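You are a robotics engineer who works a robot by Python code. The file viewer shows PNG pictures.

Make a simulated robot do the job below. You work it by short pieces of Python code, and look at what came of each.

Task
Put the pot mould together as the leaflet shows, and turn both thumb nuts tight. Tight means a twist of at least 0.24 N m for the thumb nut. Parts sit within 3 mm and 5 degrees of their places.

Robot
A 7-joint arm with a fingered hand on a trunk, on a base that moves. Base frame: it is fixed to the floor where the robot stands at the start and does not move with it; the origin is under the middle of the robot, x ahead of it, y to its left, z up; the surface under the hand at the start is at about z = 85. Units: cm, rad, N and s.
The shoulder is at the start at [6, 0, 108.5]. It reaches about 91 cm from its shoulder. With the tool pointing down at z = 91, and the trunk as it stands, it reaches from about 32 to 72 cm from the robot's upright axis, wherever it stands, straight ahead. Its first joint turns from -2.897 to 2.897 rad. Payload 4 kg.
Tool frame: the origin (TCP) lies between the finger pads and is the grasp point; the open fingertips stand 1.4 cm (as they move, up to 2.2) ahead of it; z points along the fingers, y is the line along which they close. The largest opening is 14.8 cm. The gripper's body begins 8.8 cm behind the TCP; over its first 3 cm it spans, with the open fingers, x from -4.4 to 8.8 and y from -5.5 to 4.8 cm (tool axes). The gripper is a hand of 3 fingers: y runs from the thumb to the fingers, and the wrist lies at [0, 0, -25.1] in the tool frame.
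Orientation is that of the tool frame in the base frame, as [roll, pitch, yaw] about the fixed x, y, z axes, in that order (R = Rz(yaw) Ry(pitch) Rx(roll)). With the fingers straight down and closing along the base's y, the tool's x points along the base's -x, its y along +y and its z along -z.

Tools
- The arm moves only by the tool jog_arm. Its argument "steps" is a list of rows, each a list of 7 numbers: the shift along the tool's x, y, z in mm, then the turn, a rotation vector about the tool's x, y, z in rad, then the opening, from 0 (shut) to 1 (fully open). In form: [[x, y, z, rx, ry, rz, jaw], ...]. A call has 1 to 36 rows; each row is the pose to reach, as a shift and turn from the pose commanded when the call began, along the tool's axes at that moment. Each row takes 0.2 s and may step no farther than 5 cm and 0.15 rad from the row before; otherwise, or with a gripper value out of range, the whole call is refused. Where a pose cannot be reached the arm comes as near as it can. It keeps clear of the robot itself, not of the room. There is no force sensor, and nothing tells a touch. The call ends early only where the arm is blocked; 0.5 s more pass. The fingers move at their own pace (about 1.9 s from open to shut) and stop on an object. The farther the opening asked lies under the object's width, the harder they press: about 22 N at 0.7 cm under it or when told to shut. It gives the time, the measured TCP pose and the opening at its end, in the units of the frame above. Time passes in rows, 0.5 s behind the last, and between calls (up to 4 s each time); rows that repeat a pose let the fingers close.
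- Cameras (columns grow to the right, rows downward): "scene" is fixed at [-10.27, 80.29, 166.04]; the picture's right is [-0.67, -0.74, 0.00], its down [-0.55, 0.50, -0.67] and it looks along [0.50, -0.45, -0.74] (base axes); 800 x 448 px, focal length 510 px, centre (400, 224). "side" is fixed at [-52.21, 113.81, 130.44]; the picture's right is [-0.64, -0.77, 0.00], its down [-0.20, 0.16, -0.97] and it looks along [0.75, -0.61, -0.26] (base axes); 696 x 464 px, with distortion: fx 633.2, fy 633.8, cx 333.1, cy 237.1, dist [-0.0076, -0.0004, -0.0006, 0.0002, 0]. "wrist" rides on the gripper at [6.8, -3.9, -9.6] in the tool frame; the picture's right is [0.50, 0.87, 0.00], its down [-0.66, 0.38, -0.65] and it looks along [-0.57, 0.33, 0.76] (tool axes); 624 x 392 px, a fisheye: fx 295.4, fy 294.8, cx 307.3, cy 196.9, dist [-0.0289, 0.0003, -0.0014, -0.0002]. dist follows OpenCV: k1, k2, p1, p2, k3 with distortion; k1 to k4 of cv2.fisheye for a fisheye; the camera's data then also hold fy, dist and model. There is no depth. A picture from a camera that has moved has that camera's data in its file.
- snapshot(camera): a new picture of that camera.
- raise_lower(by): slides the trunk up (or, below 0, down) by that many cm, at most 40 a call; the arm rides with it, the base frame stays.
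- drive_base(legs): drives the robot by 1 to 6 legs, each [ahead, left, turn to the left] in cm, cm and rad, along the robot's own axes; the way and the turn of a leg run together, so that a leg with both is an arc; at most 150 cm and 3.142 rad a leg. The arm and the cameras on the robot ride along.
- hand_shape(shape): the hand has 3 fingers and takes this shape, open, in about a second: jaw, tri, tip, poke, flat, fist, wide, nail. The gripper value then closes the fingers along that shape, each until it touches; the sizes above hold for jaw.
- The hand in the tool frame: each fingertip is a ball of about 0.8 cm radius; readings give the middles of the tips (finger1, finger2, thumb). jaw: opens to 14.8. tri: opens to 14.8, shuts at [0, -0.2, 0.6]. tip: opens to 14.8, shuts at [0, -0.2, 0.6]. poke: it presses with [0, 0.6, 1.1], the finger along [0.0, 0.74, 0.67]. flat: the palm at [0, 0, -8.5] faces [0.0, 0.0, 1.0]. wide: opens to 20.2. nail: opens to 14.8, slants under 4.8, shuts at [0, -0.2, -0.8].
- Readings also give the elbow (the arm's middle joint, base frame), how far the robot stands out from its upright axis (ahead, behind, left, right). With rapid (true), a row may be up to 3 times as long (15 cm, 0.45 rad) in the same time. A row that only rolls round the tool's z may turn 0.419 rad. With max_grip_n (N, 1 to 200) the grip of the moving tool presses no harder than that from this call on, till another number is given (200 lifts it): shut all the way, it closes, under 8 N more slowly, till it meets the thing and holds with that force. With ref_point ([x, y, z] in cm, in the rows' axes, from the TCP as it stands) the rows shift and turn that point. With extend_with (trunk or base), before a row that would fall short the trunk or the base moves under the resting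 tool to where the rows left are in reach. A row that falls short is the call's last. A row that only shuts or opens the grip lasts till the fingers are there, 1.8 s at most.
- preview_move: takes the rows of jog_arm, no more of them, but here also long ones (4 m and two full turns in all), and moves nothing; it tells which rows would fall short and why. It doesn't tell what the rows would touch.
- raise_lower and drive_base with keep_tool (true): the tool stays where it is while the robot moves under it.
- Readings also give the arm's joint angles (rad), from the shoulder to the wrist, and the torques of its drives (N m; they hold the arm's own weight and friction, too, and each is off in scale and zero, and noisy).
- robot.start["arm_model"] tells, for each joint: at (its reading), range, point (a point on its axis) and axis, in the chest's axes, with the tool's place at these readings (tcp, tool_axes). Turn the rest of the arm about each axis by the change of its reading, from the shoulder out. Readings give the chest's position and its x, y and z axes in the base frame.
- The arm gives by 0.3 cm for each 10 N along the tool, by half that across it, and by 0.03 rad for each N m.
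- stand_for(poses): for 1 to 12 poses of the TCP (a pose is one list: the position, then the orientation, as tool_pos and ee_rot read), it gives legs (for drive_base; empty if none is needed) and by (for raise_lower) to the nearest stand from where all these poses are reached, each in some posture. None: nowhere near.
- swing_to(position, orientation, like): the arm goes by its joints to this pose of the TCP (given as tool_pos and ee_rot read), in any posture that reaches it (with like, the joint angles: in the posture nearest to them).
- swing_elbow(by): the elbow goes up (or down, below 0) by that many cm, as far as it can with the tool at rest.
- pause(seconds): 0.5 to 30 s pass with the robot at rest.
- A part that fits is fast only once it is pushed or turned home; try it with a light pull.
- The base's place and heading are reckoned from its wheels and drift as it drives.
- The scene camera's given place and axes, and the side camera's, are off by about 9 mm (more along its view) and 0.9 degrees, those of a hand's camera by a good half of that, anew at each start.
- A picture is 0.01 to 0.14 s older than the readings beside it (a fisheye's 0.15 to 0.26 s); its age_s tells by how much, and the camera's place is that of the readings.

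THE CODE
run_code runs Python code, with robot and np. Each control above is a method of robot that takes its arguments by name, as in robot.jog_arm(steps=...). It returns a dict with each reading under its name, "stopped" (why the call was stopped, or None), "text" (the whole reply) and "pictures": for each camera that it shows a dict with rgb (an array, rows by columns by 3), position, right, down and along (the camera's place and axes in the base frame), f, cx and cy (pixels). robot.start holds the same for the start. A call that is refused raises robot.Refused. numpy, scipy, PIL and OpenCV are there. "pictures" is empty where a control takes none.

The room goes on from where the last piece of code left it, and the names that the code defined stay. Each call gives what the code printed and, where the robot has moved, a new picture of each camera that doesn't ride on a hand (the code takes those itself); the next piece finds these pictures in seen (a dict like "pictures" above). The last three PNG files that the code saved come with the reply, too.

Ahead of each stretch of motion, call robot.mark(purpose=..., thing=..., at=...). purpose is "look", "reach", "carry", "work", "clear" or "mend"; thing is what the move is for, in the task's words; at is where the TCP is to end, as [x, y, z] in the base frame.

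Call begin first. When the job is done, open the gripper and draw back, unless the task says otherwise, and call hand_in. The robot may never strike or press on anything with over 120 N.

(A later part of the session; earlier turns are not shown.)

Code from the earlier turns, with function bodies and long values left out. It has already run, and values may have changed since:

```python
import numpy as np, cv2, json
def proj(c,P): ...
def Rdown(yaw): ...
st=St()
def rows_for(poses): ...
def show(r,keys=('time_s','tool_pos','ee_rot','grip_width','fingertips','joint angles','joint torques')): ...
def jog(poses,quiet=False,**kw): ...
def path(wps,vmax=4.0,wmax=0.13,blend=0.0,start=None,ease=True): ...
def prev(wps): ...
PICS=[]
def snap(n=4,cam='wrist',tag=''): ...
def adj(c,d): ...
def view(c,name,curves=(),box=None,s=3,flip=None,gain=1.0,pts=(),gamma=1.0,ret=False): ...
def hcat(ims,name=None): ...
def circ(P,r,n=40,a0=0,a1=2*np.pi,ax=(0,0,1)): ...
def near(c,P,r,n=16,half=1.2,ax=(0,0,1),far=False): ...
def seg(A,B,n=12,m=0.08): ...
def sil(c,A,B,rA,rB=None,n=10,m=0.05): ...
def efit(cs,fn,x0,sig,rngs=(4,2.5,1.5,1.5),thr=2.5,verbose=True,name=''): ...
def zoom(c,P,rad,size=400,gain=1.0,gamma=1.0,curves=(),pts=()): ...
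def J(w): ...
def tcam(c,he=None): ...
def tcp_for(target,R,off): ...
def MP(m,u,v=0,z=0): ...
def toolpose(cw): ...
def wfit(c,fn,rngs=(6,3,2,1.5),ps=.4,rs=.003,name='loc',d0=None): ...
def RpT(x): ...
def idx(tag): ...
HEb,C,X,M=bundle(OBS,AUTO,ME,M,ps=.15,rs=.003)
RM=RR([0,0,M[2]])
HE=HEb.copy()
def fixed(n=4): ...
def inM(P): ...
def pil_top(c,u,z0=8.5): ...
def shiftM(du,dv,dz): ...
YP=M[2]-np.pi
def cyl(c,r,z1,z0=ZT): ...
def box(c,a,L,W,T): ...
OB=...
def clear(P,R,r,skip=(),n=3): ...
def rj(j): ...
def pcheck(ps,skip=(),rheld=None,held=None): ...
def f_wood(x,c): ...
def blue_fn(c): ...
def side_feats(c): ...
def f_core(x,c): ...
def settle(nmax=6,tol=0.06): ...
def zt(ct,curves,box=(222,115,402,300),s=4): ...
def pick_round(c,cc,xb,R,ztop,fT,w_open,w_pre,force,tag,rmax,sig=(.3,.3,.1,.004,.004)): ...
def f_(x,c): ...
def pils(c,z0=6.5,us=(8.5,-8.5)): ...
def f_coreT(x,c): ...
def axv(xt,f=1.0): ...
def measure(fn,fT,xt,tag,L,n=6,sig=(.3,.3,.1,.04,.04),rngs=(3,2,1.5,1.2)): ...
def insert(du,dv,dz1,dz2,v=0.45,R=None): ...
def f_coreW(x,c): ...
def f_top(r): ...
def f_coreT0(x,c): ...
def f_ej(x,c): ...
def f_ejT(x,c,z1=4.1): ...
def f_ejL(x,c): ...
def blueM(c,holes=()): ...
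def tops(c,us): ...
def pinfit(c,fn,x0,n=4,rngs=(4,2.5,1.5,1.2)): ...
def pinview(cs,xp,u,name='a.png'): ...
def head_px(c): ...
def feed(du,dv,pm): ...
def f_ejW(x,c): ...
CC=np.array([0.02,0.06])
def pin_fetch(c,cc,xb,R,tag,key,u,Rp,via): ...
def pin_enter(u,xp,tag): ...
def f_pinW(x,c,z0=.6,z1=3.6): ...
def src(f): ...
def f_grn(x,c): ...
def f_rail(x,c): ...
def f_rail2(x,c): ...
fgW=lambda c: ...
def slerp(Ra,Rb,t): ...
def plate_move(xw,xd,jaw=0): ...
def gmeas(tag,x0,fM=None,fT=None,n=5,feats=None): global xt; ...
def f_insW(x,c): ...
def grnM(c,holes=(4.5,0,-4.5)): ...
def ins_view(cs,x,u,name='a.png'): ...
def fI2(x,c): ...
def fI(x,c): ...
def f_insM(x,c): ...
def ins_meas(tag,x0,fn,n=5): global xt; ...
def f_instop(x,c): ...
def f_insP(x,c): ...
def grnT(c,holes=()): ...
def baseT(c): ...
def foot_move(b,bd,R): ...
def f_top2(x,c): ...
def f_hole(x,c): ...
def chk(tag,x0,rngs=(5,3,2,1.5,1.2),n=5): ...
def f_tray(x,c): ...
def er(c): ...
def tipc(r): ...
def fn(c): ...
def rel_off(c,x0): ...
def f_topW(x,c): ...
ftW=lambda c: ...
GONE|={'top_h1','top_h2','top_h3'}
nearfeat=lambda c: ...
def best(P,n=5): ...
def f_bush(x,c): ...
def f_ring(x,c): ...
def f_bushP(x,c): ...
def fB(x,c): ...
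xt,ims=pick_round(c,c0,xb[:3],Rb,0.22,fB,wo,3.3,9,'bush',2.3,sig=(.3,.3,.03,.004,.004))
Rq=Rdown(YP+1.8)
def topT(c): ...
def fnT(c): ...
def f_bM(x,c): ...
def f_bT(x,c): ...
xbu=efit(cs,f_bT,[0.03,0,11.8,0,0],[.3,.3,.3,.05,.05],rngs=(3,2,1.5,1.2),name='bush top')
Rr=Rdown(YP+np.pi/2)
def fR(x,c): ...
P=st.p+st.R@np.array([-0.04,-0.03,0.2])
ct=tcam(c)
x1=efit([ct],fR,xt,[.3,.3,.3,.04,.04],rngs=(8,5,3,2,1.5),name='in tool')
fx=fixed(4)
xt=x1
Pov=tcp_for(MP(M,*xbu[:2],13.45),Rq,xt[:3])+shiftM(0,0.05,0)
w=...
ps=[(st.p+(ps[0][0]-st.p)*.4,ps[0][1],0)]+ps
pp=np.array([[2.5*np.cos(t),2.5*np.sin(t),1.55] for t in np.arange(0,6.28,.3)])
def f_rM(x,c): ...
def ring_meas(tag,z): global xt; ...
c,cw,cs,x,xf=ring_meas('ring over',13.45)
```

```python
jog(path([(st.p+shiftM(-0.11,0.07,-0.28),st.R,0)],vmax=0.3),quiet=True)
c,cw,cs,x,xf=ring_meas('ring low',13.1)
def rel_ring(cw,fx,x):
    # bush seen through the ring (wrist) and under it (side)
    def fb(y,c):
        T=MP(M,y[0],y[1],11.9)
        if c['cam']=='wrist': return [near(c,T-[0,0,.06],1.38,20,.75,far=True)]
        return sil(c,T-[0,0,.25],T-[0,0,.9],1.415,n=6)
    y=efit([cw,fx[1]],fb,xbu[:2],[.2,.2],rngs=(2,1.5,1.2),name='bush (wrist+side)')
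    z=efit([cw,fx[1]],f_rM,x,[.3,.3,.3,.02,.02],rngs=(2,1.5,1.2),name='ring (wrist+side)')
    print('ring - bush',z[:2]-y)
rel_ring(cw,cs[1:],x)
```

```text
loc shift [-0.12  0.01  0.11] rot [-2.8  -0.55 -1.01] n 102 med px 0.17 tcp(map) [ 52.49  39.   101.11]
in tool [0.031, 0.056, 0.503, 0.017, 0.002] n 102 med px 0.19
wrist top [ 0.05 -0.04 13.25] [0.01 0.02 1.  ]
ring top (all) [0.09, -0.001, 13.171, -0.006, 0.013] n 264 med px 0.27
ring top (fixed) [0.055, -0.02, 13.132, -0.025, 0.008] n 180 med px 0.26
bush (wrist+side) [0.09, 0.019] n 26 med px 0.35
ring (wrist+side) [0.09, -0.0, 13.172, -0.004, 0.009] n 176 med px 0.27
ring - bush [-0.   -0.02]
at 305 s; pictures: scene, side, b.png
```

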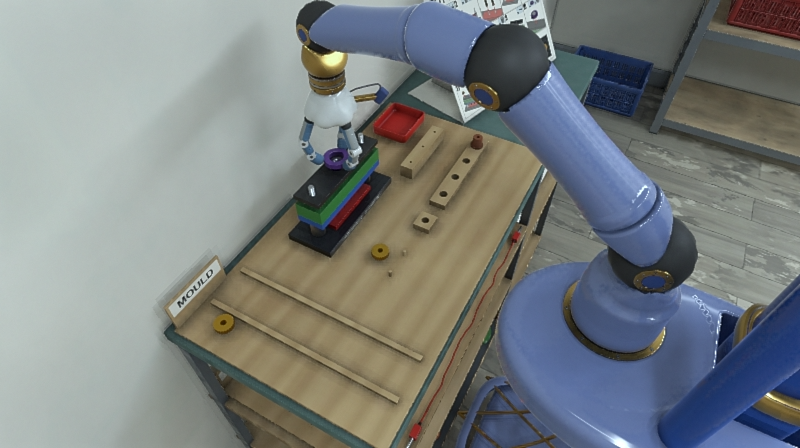

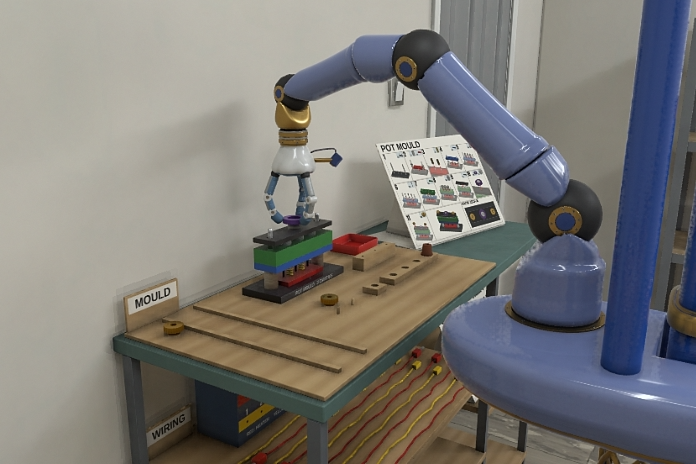

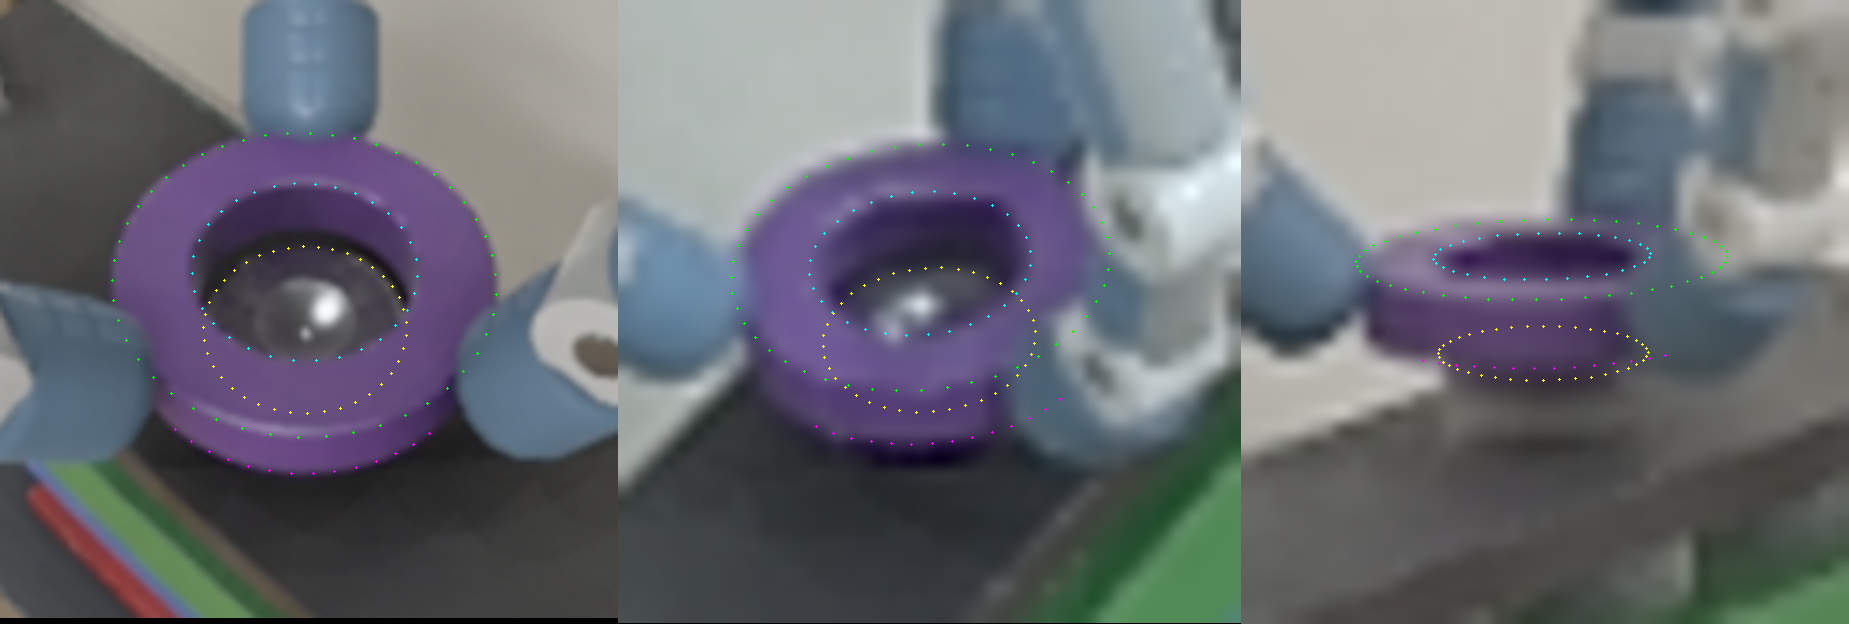

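```python
insert(0.0,0.01,0.2,0.75,v=0.22)
c,cw,cs,x,xf=ring_meas('ring on',12.4)
```

```text
{'time_s': 305.9, 'tool_pos': [52.56, 39.08, 100.26], 'ee_rot': [-3.138, 0.0, -2.585], 'grip_width': 4.58, 'fingertips': [[2.71, 1.42, 0.48], [-2.63, 1.46, 0.61], [-0.04, -2.98, 0.66]], 'joint angles': [-0.225, 0.707, -0.515, 1.262, 0.34, 1.257, -2.066], 'joint torques': [-0.12, -16.01, -2.72, -5.94, 0.01, -0.04, 0.04]} 
loc shift [-0.13  0.01 -0.01] rot [-1.26 -2.85 -1.85] n 104 med px 0.14 tcp(map) [ 52.55  39.03 100.4 ]
in tool [0.036, 0.06, 0.507, 0.014, 0.0] n 105 med px 0.26
wrist top [ 0.07  0.02 12.54] [0.01 0.01 1.  ]
ring top (all) [0.132, 0.076, 12.4, -0.01, 0.014] n 272 med px 0.28
ring top (fixed) [0.105, 0.053, 12.366, -0.02, 0.011] n 178 med px 0.23
at 306 s; pictures: scene, side, b.png
```

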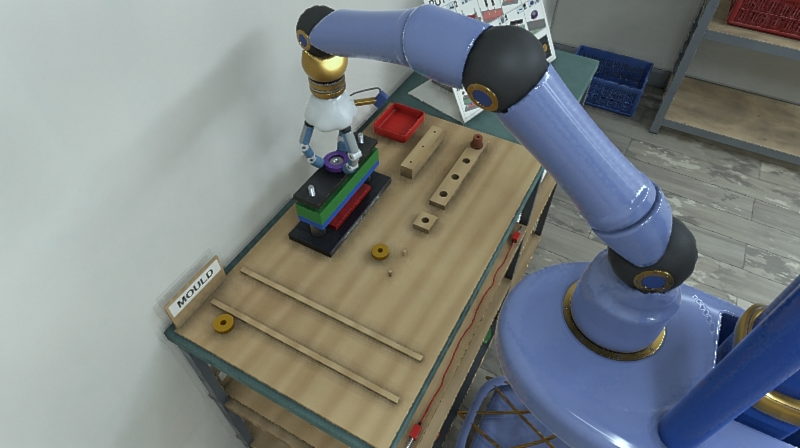

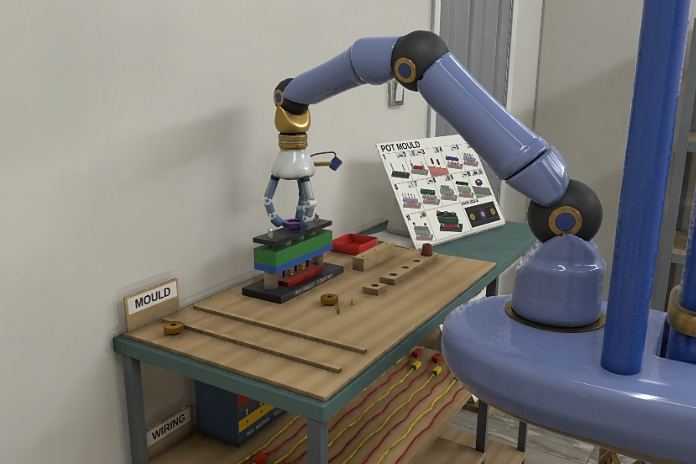

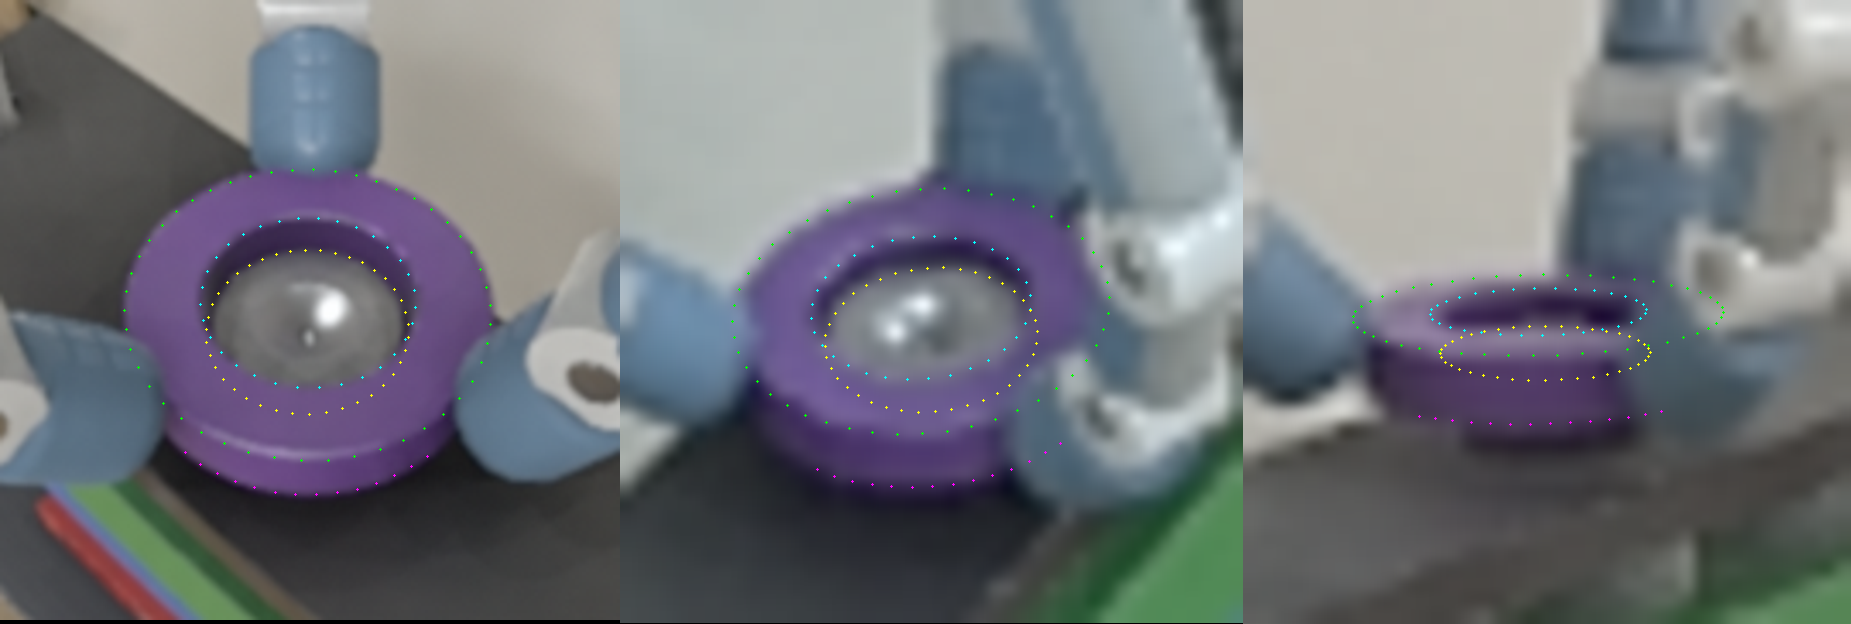

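```python
insert(-0.11,-0.08,0.25,0.70,v=0.25)
c,cw,cs,x,xf=ring_meas('ring home',11.7)
assert x[2]<11.88
robot.mark(purpose='clear',thing='locating ring',at=(st.p+[0,0,2.5]).tolist())
jog([(st.p,st.R,J(6.2)),(st.p,st.R,J(6.2))])
c=snap(6,tag='ring rel'); cw=wfit(c,fnT,rngs=(4,2.5,1.5)); fx=fixed(6); cs=[cw]+fx
x=efit(cs,f_rM,[x[0],x[1],11.66,0,0],[.3,.3,.3,.05,.05],rngs=(3,2,1.5,1.2),name='ring top (all)')
xbu=efit(cs,f_bT,[x[0],x[1],11.9,0,0],[.3,.3,.3,.05,.05],rngs=(2,1.5,1.2),name='bush top')
hcat([zoom(q,MP(M,0,0,11.6),4.2,620,gamma=.7,curves=f_rM(x,q)+f_bT(xbu,q)) for q in cs],'b.png')
```

```text
{'time_s': 306.9, 'tool_pos': [52.6, 38.82, 99.57], 'ee_rot': [-3.14, 0.0, -2.585], 'grip_width': 4.59, 'fingertips': [[2.71, 1.42, 0.48], [-2.63, 1.46, 0.61], [-0.04, -2.98, 0.66]], 'joint angles': [-0.223, 0.71, -0.511, 1.278, 0.342, 1.239, -2.072], 'joint torques': [0.12, -15.96, -2.53, -6.12, -0.03, 0.01, 0.03]} 
loc shift [-0.03  0.01  0.05] rot [-0.52 -1.17 -1.25] n 100 med px 0.15 tcp(map) [52.46 38.88 99.67]
in tool [0.017, 0.052, 0.503, 0.004, 0.013] n 104 med px 0.23
wrist top [-0.05 -0.1  11.81] [-0.01  0.01  1.  ]
ring top (all) [-0.028, -0.087, 11.777, -0.008, 0.0] n 267 med px 0.32
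ring top (fixed) [-0.074, -0.077, 11.749, -0.005, 0.003] n 173 med px 0.39
{'time_s': 308.4, 'tool_pos': [52.61, 38.82, 99.59], 'ee_rot': [-3.14, 0.0, -2.585], 'grip_width': 6.31, 'fingertips': [[3.3, 1.92, 0.68], [-3.63, 2.08, 0.62], [-0.02, -3.91, 0.56]], 'joint angles': [-0.223, 0.71, -0.511, 1.278, 0.342, 1.239, -2.072], 'joint torques': [-0.08, -15.52, -2.63, -5.92, -0.01, 0.07, 0.08]} 
loc shift [-0.01  0.01  0.  ] rot [-1.31 -2.29 -1.15] n 106 med px 0.15 tcp(map) [52.5  38.87 99.64]
ring top (all) [-0.072, -0.057, 11.746, -0.003, 0.0] n 273 med px 0.26
bush top [-0.011, -0.006, 11.906, 0.022, -0.025] n 118 med px 0.26
at 308 s; pictures: scene, side, b.png
```

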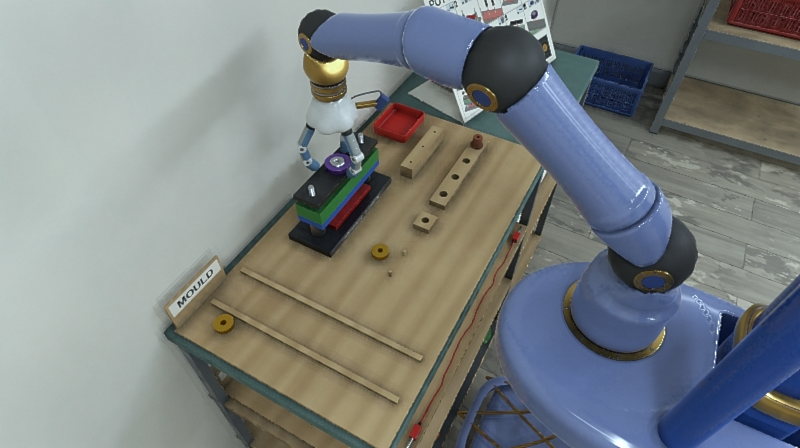

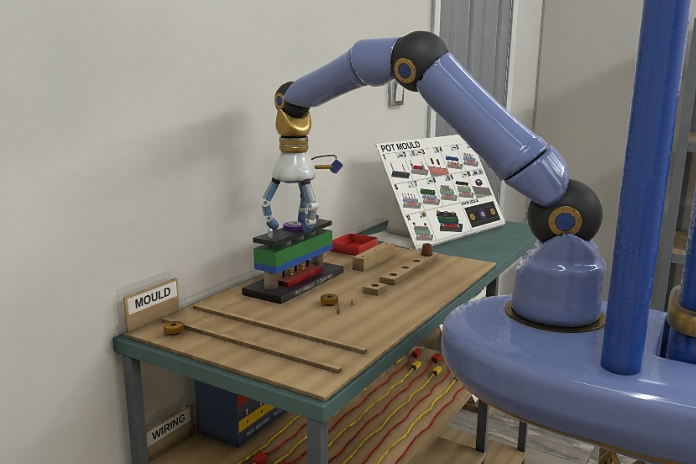

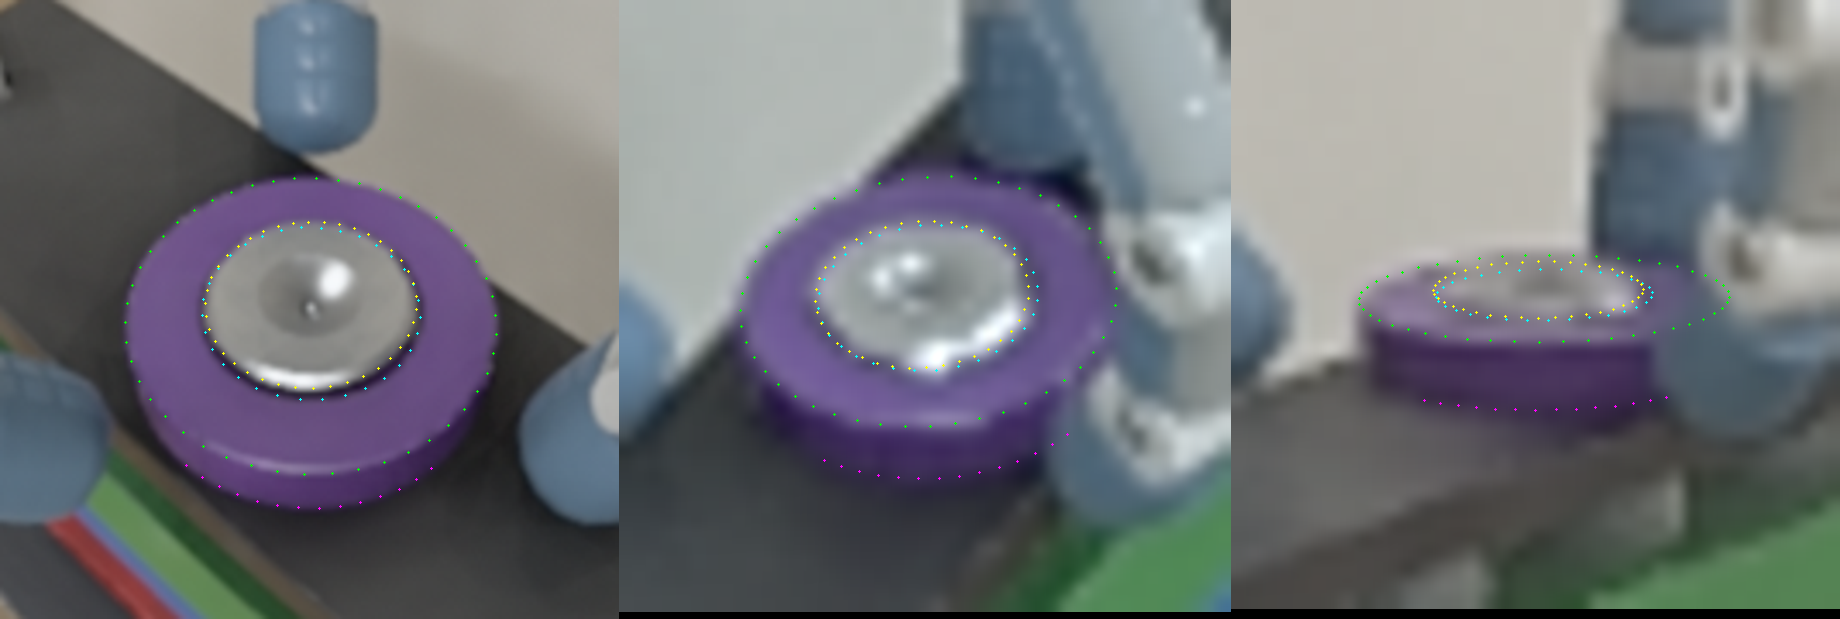

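```python
OB['ringM']=cyl(MP(M,-.06,-.05,0)[:2],2.5,M[3]+11.75)
def f_nut(x,c):
    P=np.array(x[:3]); ro,ri,t=x[3:6]
    return [circ(P,ro,40),circ(P,ri,16),near(c,P-[0,0,t],ro,14,1.0)]+sil(c,P-[0,0,.2],P-[0,0,t-.2],ro,n=4)
for k in('nutA','nutB'):
    xn=efit(fx,f_nut,[*X[k],1.7,.48,1.55],[.3,.3,.2,.1,.05,.2],rngs=(3,2,1.5,1.2),name=k); 
    if k=='nutA': ims=[zoom(q,X[k]-[0,0,.8],3,460,curves=f_nut(xn,q)) for q in fx]
    else: ims+=[zoom(q,X[k]-[0,0,.8],3,460,curves=f_nut(xn,q)) for q in fx]
hcat(ims,'a.png')
am=robot.start['arm_model']; print([j['range'] for j in am['joints']] if 'joints' in am else am)
wo=4.6
for y in np.arange(1.5,2.6,.15):
    R=Rdown(YP+y); P=tcp_for(X['nutA'],R,[*CC,.15]); print(round(y,2),clear(P,R,rj(J(wo)),skip=('nutA','board'),n=3))
for u in(8.5,-8.5):
    print(u,min((clear(MP(M,u,0,12.5),Rdown(YP+y),rj(J(wo)),skip=('pilL','pilR','topM'),n=1)[0]) for y in np.arange(-3.3,2.5,.1)))
# wall: foot line of the wall on the bench in the wrist picture over the bush
cb=wfit(PICS[idx('bush pre')],lambda c:[circ(X['bush']-[0,0,.08],1.41,24)],rngs=(4,2))
ln=lambda v,z: seg(MP(M,-32,v,z),MP(M,-10,v,z),40,0)
hcat([view(cb,None,[proj(cb,ln(11.4,85-M[3])),proj(cb,ln(10.4,85-M[3]))],(150,100,560,240),4.5,ret=True)],'b.png')
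```

```text
nutA [38.031, 41.218, 87.448, 1.688, 0.484, 1.083] n 155 med px 0.13
nutB [44.267, 71.315, 87.457, 1.698, 0.488, 1.284] n 151 med px 0.15
{'at': [-0.51051, -0.2145, -0.47805, 1.98252, -0.10053, 1.35123, -1.50692], 'range': [[-2.86234, 2.86234], [-1.46608, 2.05949], [-2.56563, 2.56563], [0.03491, 2.56563], [-2.86234, 2.86234], [-2.00713, 2.00713], [-3.00197, 3.00197]], 'point': [[6.0, 0.0, -16.17], [6.0, -0.01, 0.02], [4.13, -1.06, 9.89], [3.34, -3.43, 33.6], [14.23, -3.1, 34.89], [35.65, -1.73, 30.1], [35.65, -1.73, 23.1]], 'axis': [[0.0, 0.0001, -1.0], [-0.4886, 0.8725, 0.0001], [-0.1857, -0.104, 0.9771], [-0.0417, 0.9943, 0.0979], [0.974, 0.0623, -0.2178], [-0.0638, 0.998, 0.0], [0.0001, 0.0, -1.0]], 'slides': [False, False, False, False, False, False, False], 'tcp': [35.65, -1.73, 5.03], 'tool_axes': [[-1.0, -0.0001, -0.0001], [-0.0001, 1.0, 0.0], [0.0001, 0.0, -1.0]]}
1.5 [(0.31, 'peg1'), (2.7, 'peg2'), (3.05, 'base')]
1.65 [(0.62, 'peg1'), (2.56, 'peg2'), (3.37, 'base')]
1.8 [(1.1, 'peg1'), (2.08, 'peg2'), (3.78, 'base')]
1.95 [(1.58, 'peg2'), (1.63, 'peg1'), (4.27, 'base')]
2.1 [(1.05, 'peg2'), (2.19, 'peg1'), (4.82, 'base')]
2.25 [(0.54, 'peg2'), (2.72, 'peg1'), (4.71, 'base')]
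2.4 [(0.1, 'peg2'), (3.22, 'peg1'), (4.29, 'base')]
2.55 [(-0.15, 'peg2'), (3.08, 'peg1'), (3.94, 'base')]
8.5 (1.28, 'wall')
-8.5 (1.24, 'ringM')
loc shift [-0.3   0.12  0.5 ] rot [ 0.63 -0.88  0.07] n 24 med px 0.47 tcp(map) [61.51 22.24 91.82]
at 308 s; pictures: a.png, b.png
```

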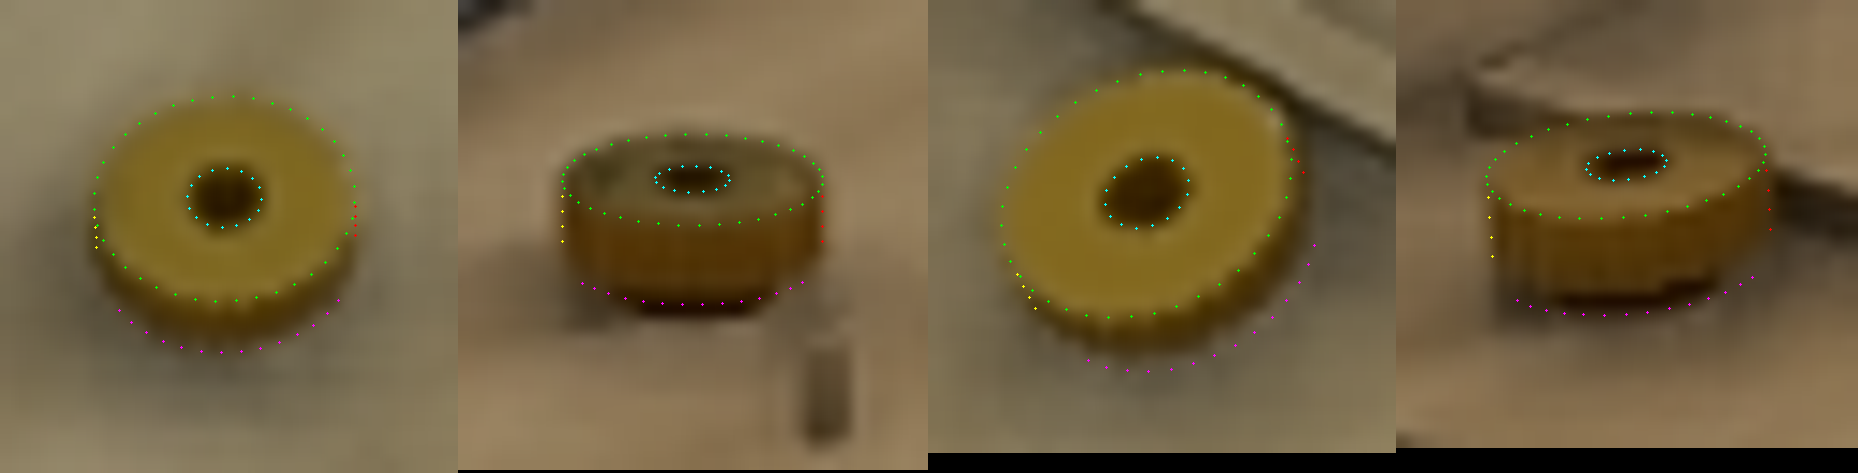

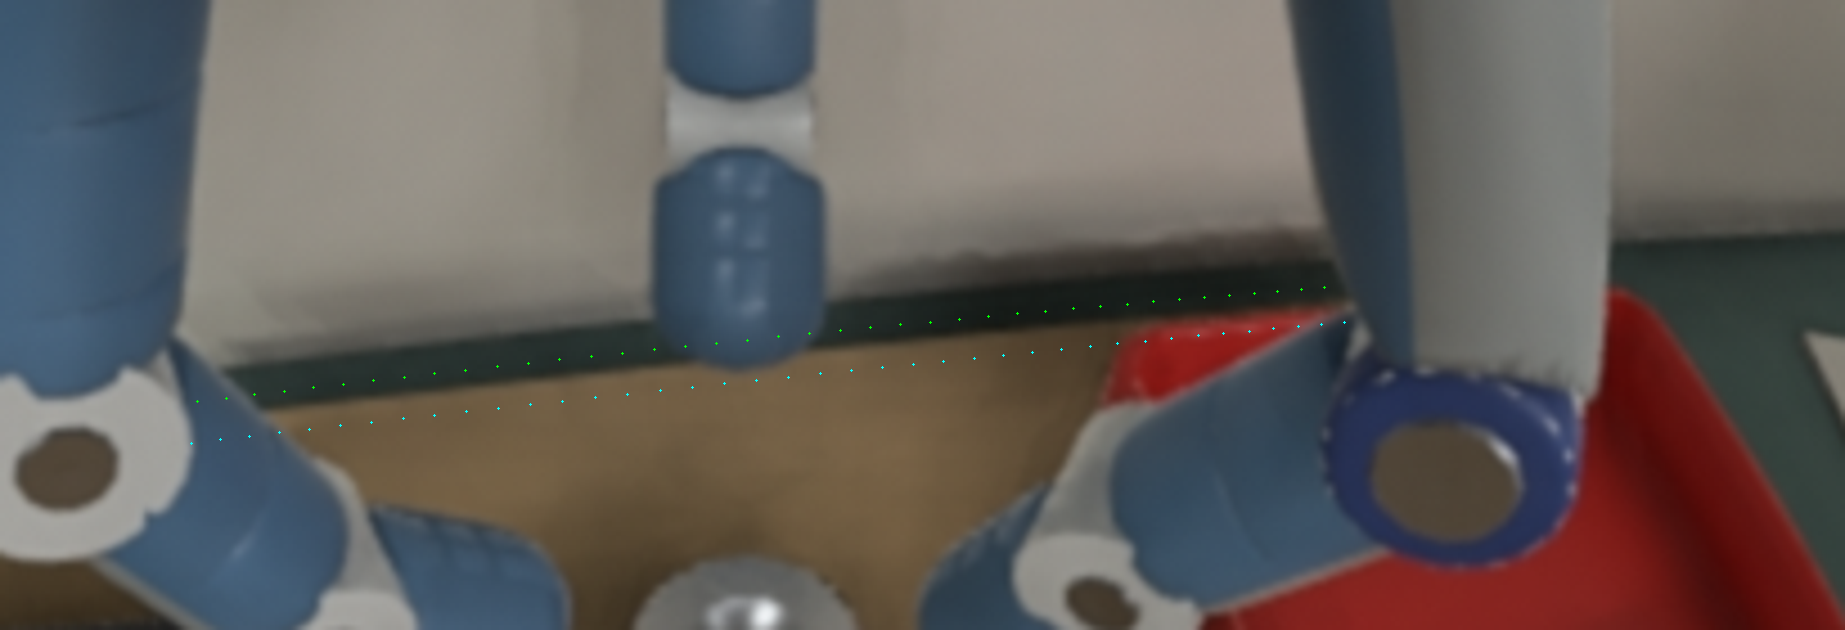

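```python
X['nutA']=np.array([38.02,41.22,87.45]); X['nutB']=np.array([44.27,71.33,87.46])
Rn=Rdown(YP+1.95); wo=4.7; Pn=tcp_for(X['nutA'],Rn,[*CC,.22])
w=[(st.p+[0,0,2.4],st.R,J(6.2)),(MP(M,3,-7.5,14.5),Rdown(YP+1.85),J(5.5)),(Pn+shiftM(0,0,10),Rn,J(wo)),(Pn+[0,0,3.2],Rn,J(wo))]
ps=path(w); pcheck(ps); r=prev(w+[(Pn,Rn,J(wo))])
assert 'every row is in reach' in r['text']
robot.mark(purpose='reach',thing='thumb nut',at=Pn.tolist())
jog(ps)
c=snap(6,tag='nutA pre'); c0=adj(c,HE)
def f_nutP(x,c):
    P=np.array(x[:3]); return [circ(P,x[3],48),circ(P,x[4],20)]
xb=efit([c0],f_nutP,[*X['nutA'],1.69,.48],[.5,.5,.01,.05,.05],rngs=(8,4,2,1.5),name='nut (reading frame)')
hcat([view(c0,None,[proj(c0,q) for q in f_nutP(xb,c0)],(100,60,524,392),2.2,ret=True),zoom(c0,xb[:3],2.6,730)],'a.png')
```

```text
clearance [(0.53, 'ringM'), (0.81, 'topM'), (1.52, 'bushM'), (1.82, 'iR'), (2.29, 'nutA')]
every row is in reach
fingertips at the last pose, as now bent (base frame): [[34.2, 40.4, 87.0], [39.3, 45.1, 87.0], [40.5, 38.2, 87.0]]
{'time_s': 310.4, 'tool_pos': [37.99, 41.13, 90.61], 'ee_rot': [3.141, -0.003, -2.435], 'grip_width': 4.78, 'fingertips': [[2.69, 1.64, 0.52], [-2.71, 1.6, 0.66], [-0.03, -3.16, 0.57]], 'joint angles': [-0.459, 0.485, -0.482, 1.963, 0.311, 0.768, -2.131], 'joint torques': [0.2, -12.4, -1.75, -4.5, 0.06, -0.04, 0.02]} 
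nut (reading frame) [37.89, 41.053, 87.45, 1.665, 0.51] n 68 med px 0.14
at 310 s; pictures: scene, side, a.png
```

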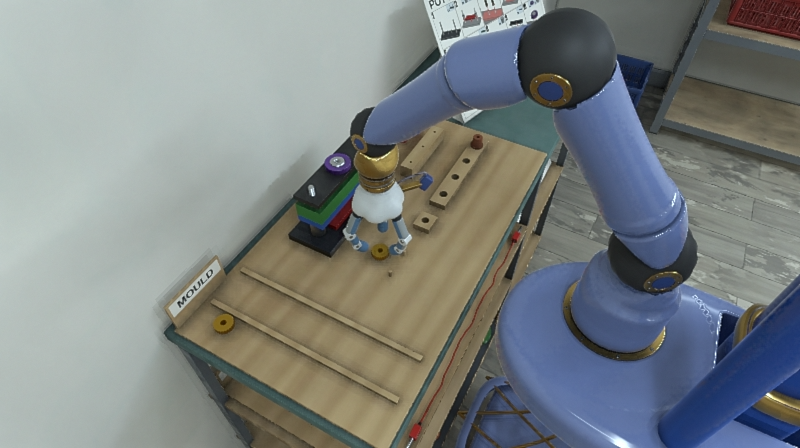

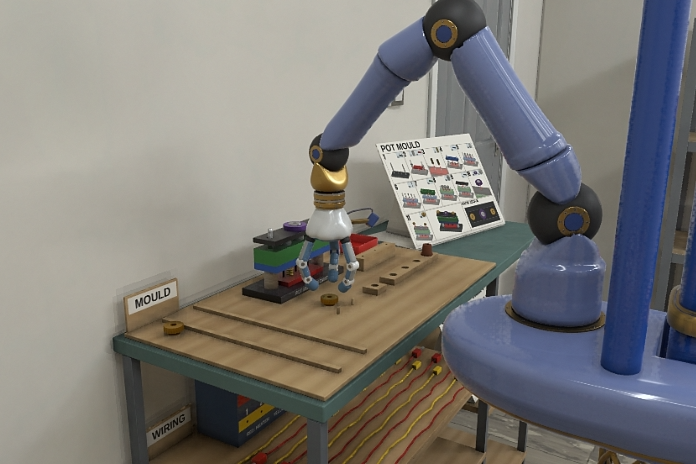

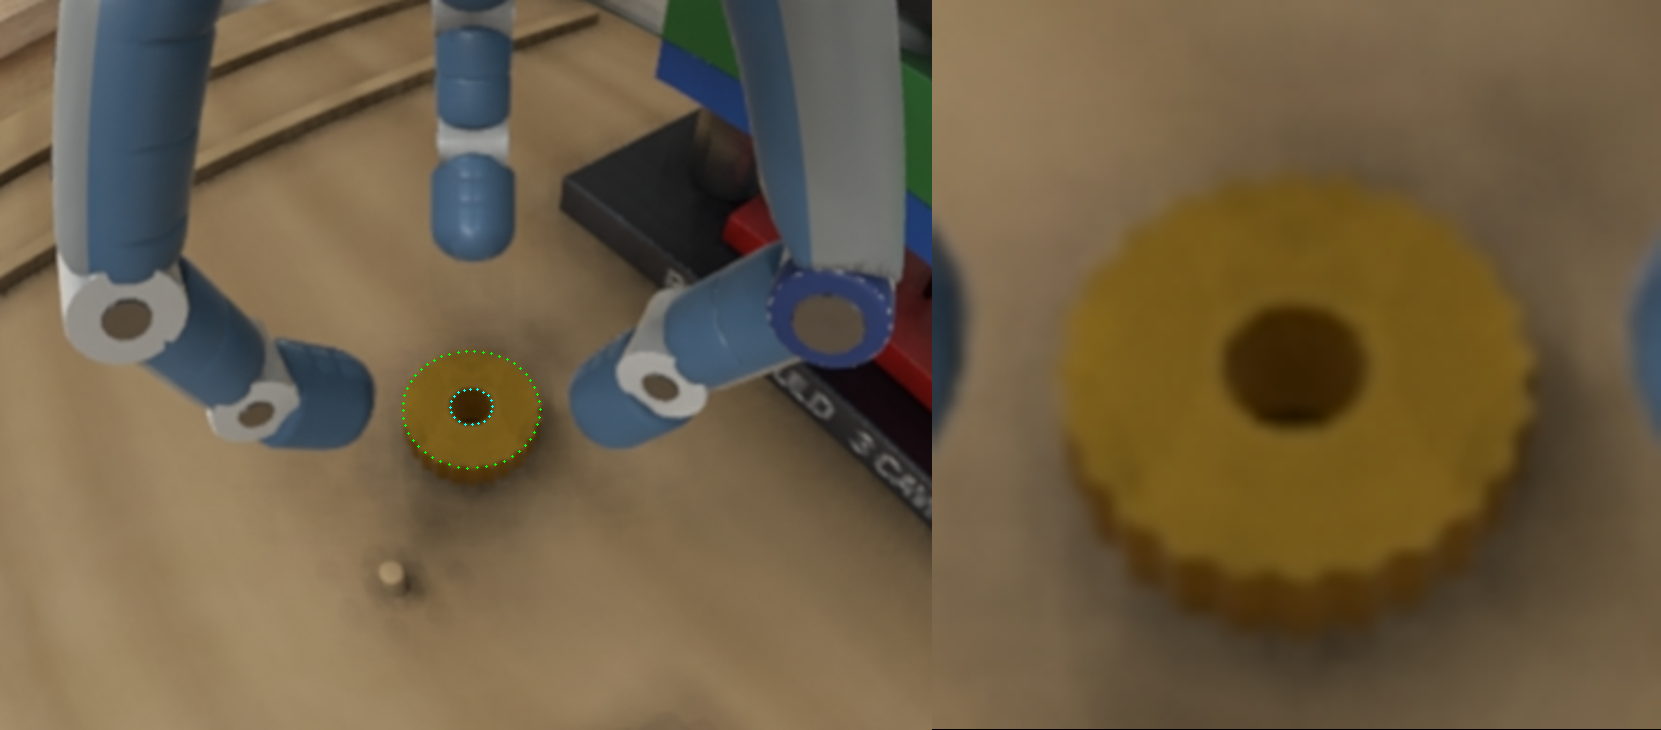

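```python
def fN(x,c):
    P=np.array(x[:3]); a=axv(x); a=a/np.linalg.norm(a)
    return [circ(P,1.665,60,ax=a),circ(P,.51,24,ax=a)]
xt,ims=pick_round(c,c0,xb[:3],Rn,0.2,fN,wo,3.9,12,'nutA',2.5,sig=(.3,.3,.05,.004,.004))
hcat(ims,'a.png'); show(st.last); print(tipc(st.last))
```

```text
in tool [-0.053, -0.038, -0.05, -0.006, 0.001] n 84 med px 0.21
{'time_s': 313.3, 'tool_pos': [37.98, 40.97, 87.44], 'ee_rot': [3.141, -0.001, -2.435], 'grip_width': 3.24, 'fingertips': [[1.84, 1.03, 0.51], [-2.27, 1.29, 0.55], [-0.02, -2.02, 0.45]], 'joint angles': [-0.419, 0.548, -0.436, 1.984, 0.351, 0.682, -2.164], 'joint torques': [0.04, -12.33, -2.08, -4.62, 0.03, 0.05, 0.05]} 
{'time_s': 313.8, 'grip_width': 3.24, 'fingertips': [[1.84, 1.03, 0.51], [-2.27, 1.29, 0.55], [-0.02, -2.02, 0.45]], 'joint torques': [-0.13, -12.73, -1.98, -4.61, 0.03, 0.03, 0.06]} 
in tool [-0.126, 0.067, -0.246, 0.023, -0.021] n 83 med px 0.18
{'time_s': 313.8, 'tool_pos': [37.98, 40.97, 87.44], 'ee_rot': [3.141, -0.001, -2.435], 'grip_width': 3.24, 'fingertips': [[1.84, 1.03, 0.51], [-2.27, 1.29, 0.55], [-0.02, -2.02, 0.45]], 'joint angles': [-0.419, 0.548, -0.436, 1.984, 0.351, 0.682, -2.164], 'joint torques': [-0.13, -12.73, -1.98, -4.61, 0.03, 0.03, 0.06]} 
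(array([-0.27,  0.23]), np.float64(2.2613692086179333))
at 314 s; pictures: scene, side, a.png
```

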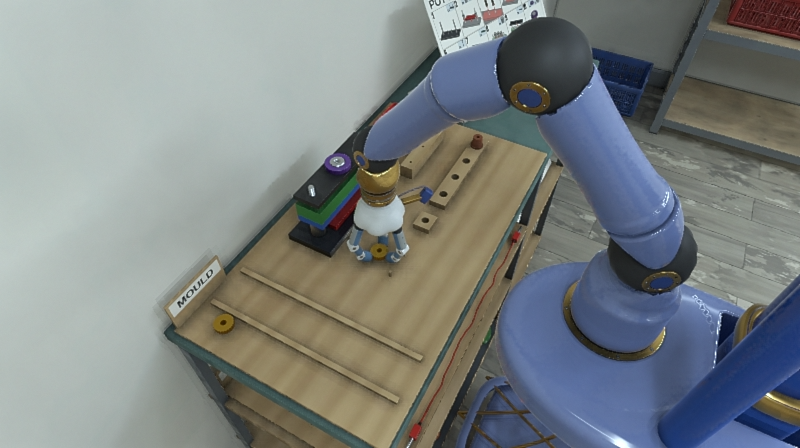

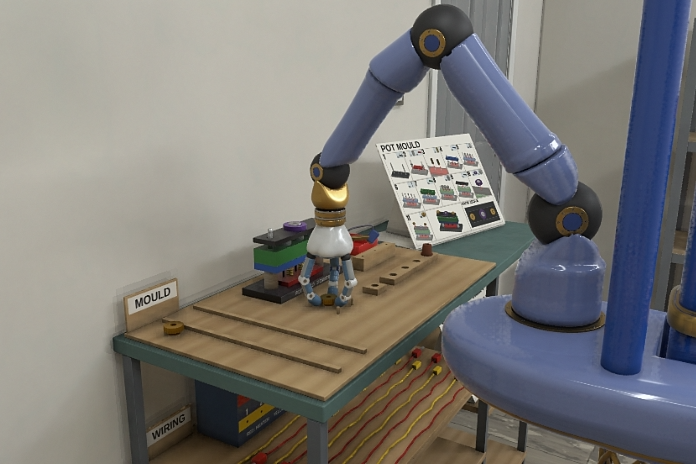

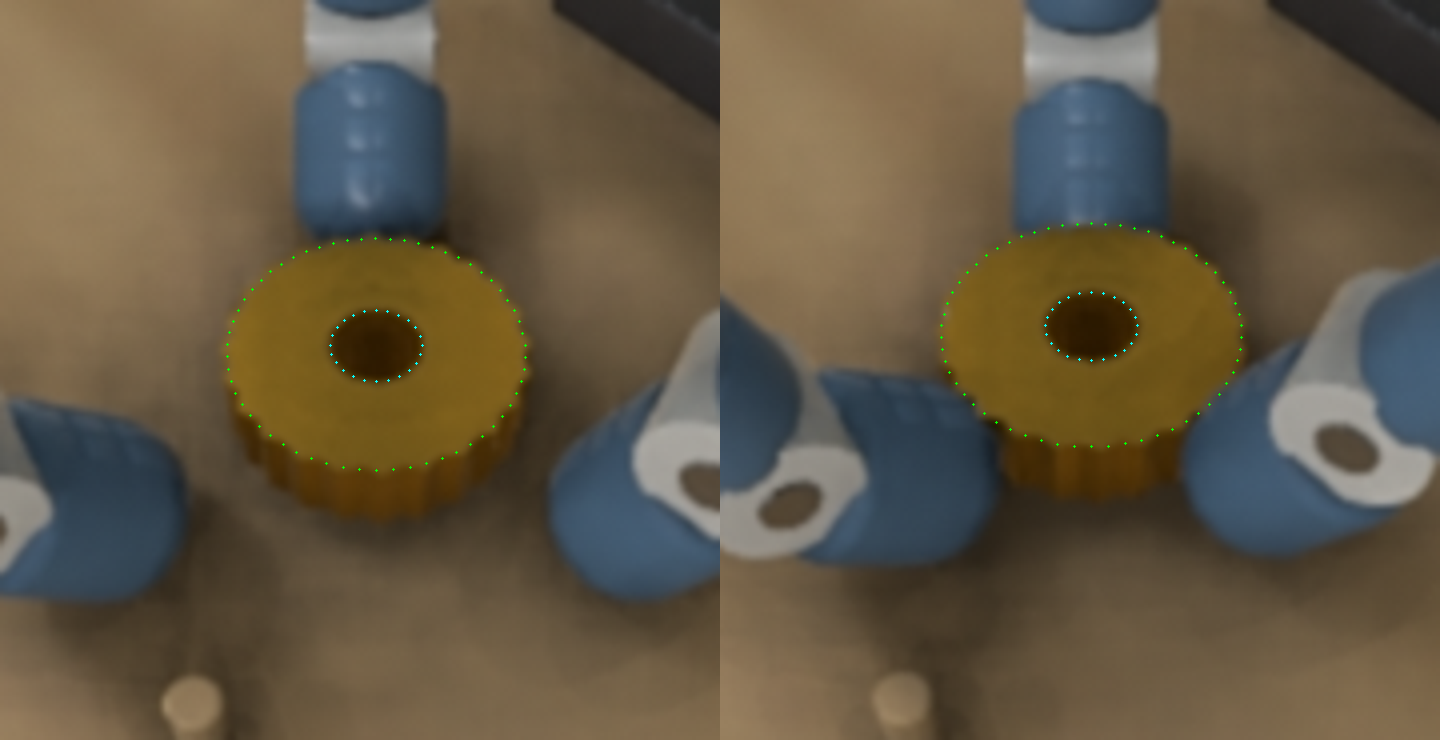

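```python
OB.pop('nutA',None); GONE.add('nutA'); HN=1.58
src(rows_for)
Pq=MP(M,-8.5,0,14.0)
for y in(2.5,2.7,2.9,3.1):
    r=robot.preview_move(steps=rows_for([(st.p+[0,0,14],st.R,0),(Pq+[0,0,2],Rdown(YP+y),0),(Pq,Rdown(YP+y),0)])); print(y,r['text'][:300]); 
print(r.keys())
```

```text
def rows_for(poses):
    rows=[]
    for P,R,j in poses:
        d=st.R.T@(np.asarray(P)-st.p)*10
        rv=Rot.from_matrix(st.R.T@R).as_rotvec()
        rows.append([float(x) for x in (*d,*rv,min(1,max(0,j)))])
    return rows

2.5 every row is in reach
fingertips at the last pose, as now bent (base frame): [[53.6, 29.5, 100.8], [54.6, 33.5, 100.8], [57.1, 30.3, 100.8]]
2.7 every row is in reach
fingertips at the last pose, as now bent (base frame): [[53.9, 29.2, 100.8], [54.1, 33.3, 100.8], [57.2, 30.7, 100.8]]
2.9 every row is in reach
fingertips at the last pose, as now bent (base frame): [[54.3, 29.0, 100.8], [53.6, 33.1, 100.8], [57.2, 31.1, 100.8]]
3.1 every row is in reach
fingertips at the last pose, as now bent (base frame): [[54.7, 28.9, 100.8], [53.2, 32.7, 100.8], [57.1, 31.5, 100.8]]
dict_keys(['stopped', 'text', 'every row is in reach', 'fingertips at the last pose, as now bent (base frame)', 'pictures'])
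at 314 s; pictures: scene, side
```

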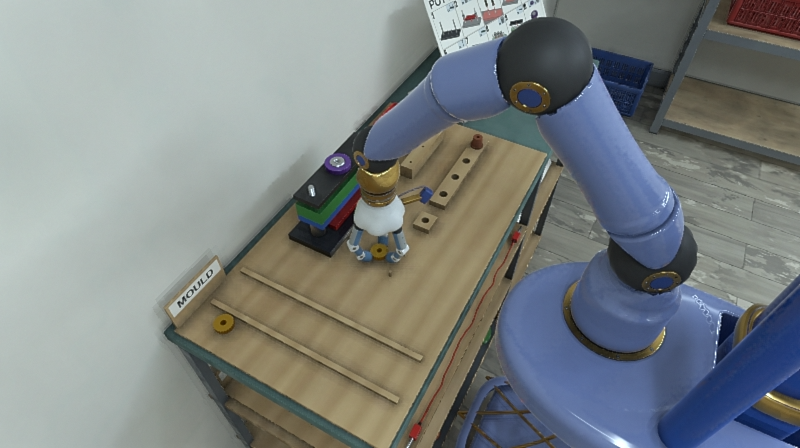

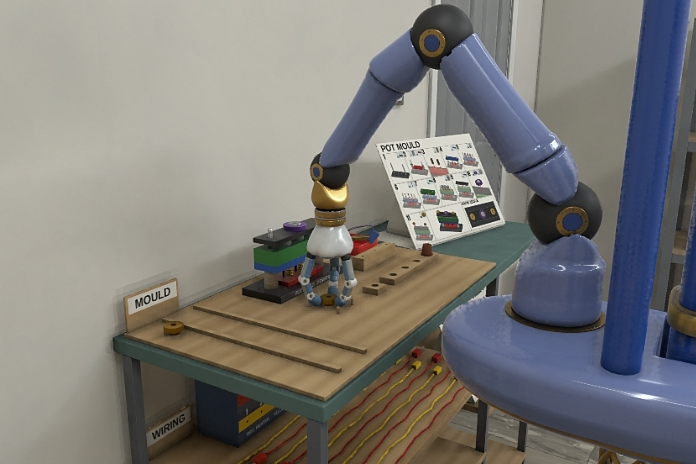

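```python
Y0=YP+2.55; Rs=Rdown(Y0); xt=np.array([-0.19,0.13,-0.15,0.01,-0.01]); US=-8.5
Pov=tcp_for(MP(M,US,0,12.6+0.6+HN),Rs,xt[:3])+shiftM(0,0.05,0)
w=[(st.p+[0,0,3.0],Rn,0),(MP(M,0,-10,11),Rdown(YP+2.2),0),(MP(M,-7,-5,15.8),Rdown(YP+2.5),0),(Pov+[0,0,.9],Rs,0),(Pov,Rs,0)]
ps=path([w[0]],vmax=1.2); ps=ps+path(w[1:],vmax=3.0,start=w[0])
pp=np.array([[-.19,.13,0.45]]); print(len(ps),pcheck(ps,rheld=2.3,held=(pp,1.0),skip=('board',)))
robot.mark(purpose='carry',thing='thumb nut',at=MP(M,US,0,14.0).tolist())
jog(ps)
c=snap(6,tag='nutA over'); c0=adj(c,HE); fx=fixed(6)
hcat([view(c0,None,[proj(c0,q) for q in topT(c0)+f_rM([-.07,-.06,11.75,0,0],c0)+pil_top(c0,US,10.7)[2:]],(0,0,624,392),2.4,ret=True)],'a.png')
hcat([zoom(q,MP(M,US,0,13),3.8,620,gamma=.7) for q in [c0]+fx],'b.png')
```

```text
clearance [(0.58, 'pilR'), (1.46, 'peg2'), (2.04, 'peg1'), (2.52, 'topM'), (3.4, 'ringM')]
14 0.58
{'time_s': 317.0, 'tool_pos': [55.36, 30.64, 101.96], 'ee_rot': [3.14, -0.001, -1.838], 'grip_width': 3.2, 'fingertips': [[1.82, 0.87, 0.44], [-2.22, 1.28, 0.46], [0.06, -2.09, 0.52]], 'joint angles': [0.026, 0.707, -0.372, 1.162, 0.246, 1.316, -2.906], 'joint torques': [-0.46, -17.19, -2.13, -6.37, 0.06, -0.05, 0.09]}
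at 317 s; pictures: scene, side, a.png, b.png
```

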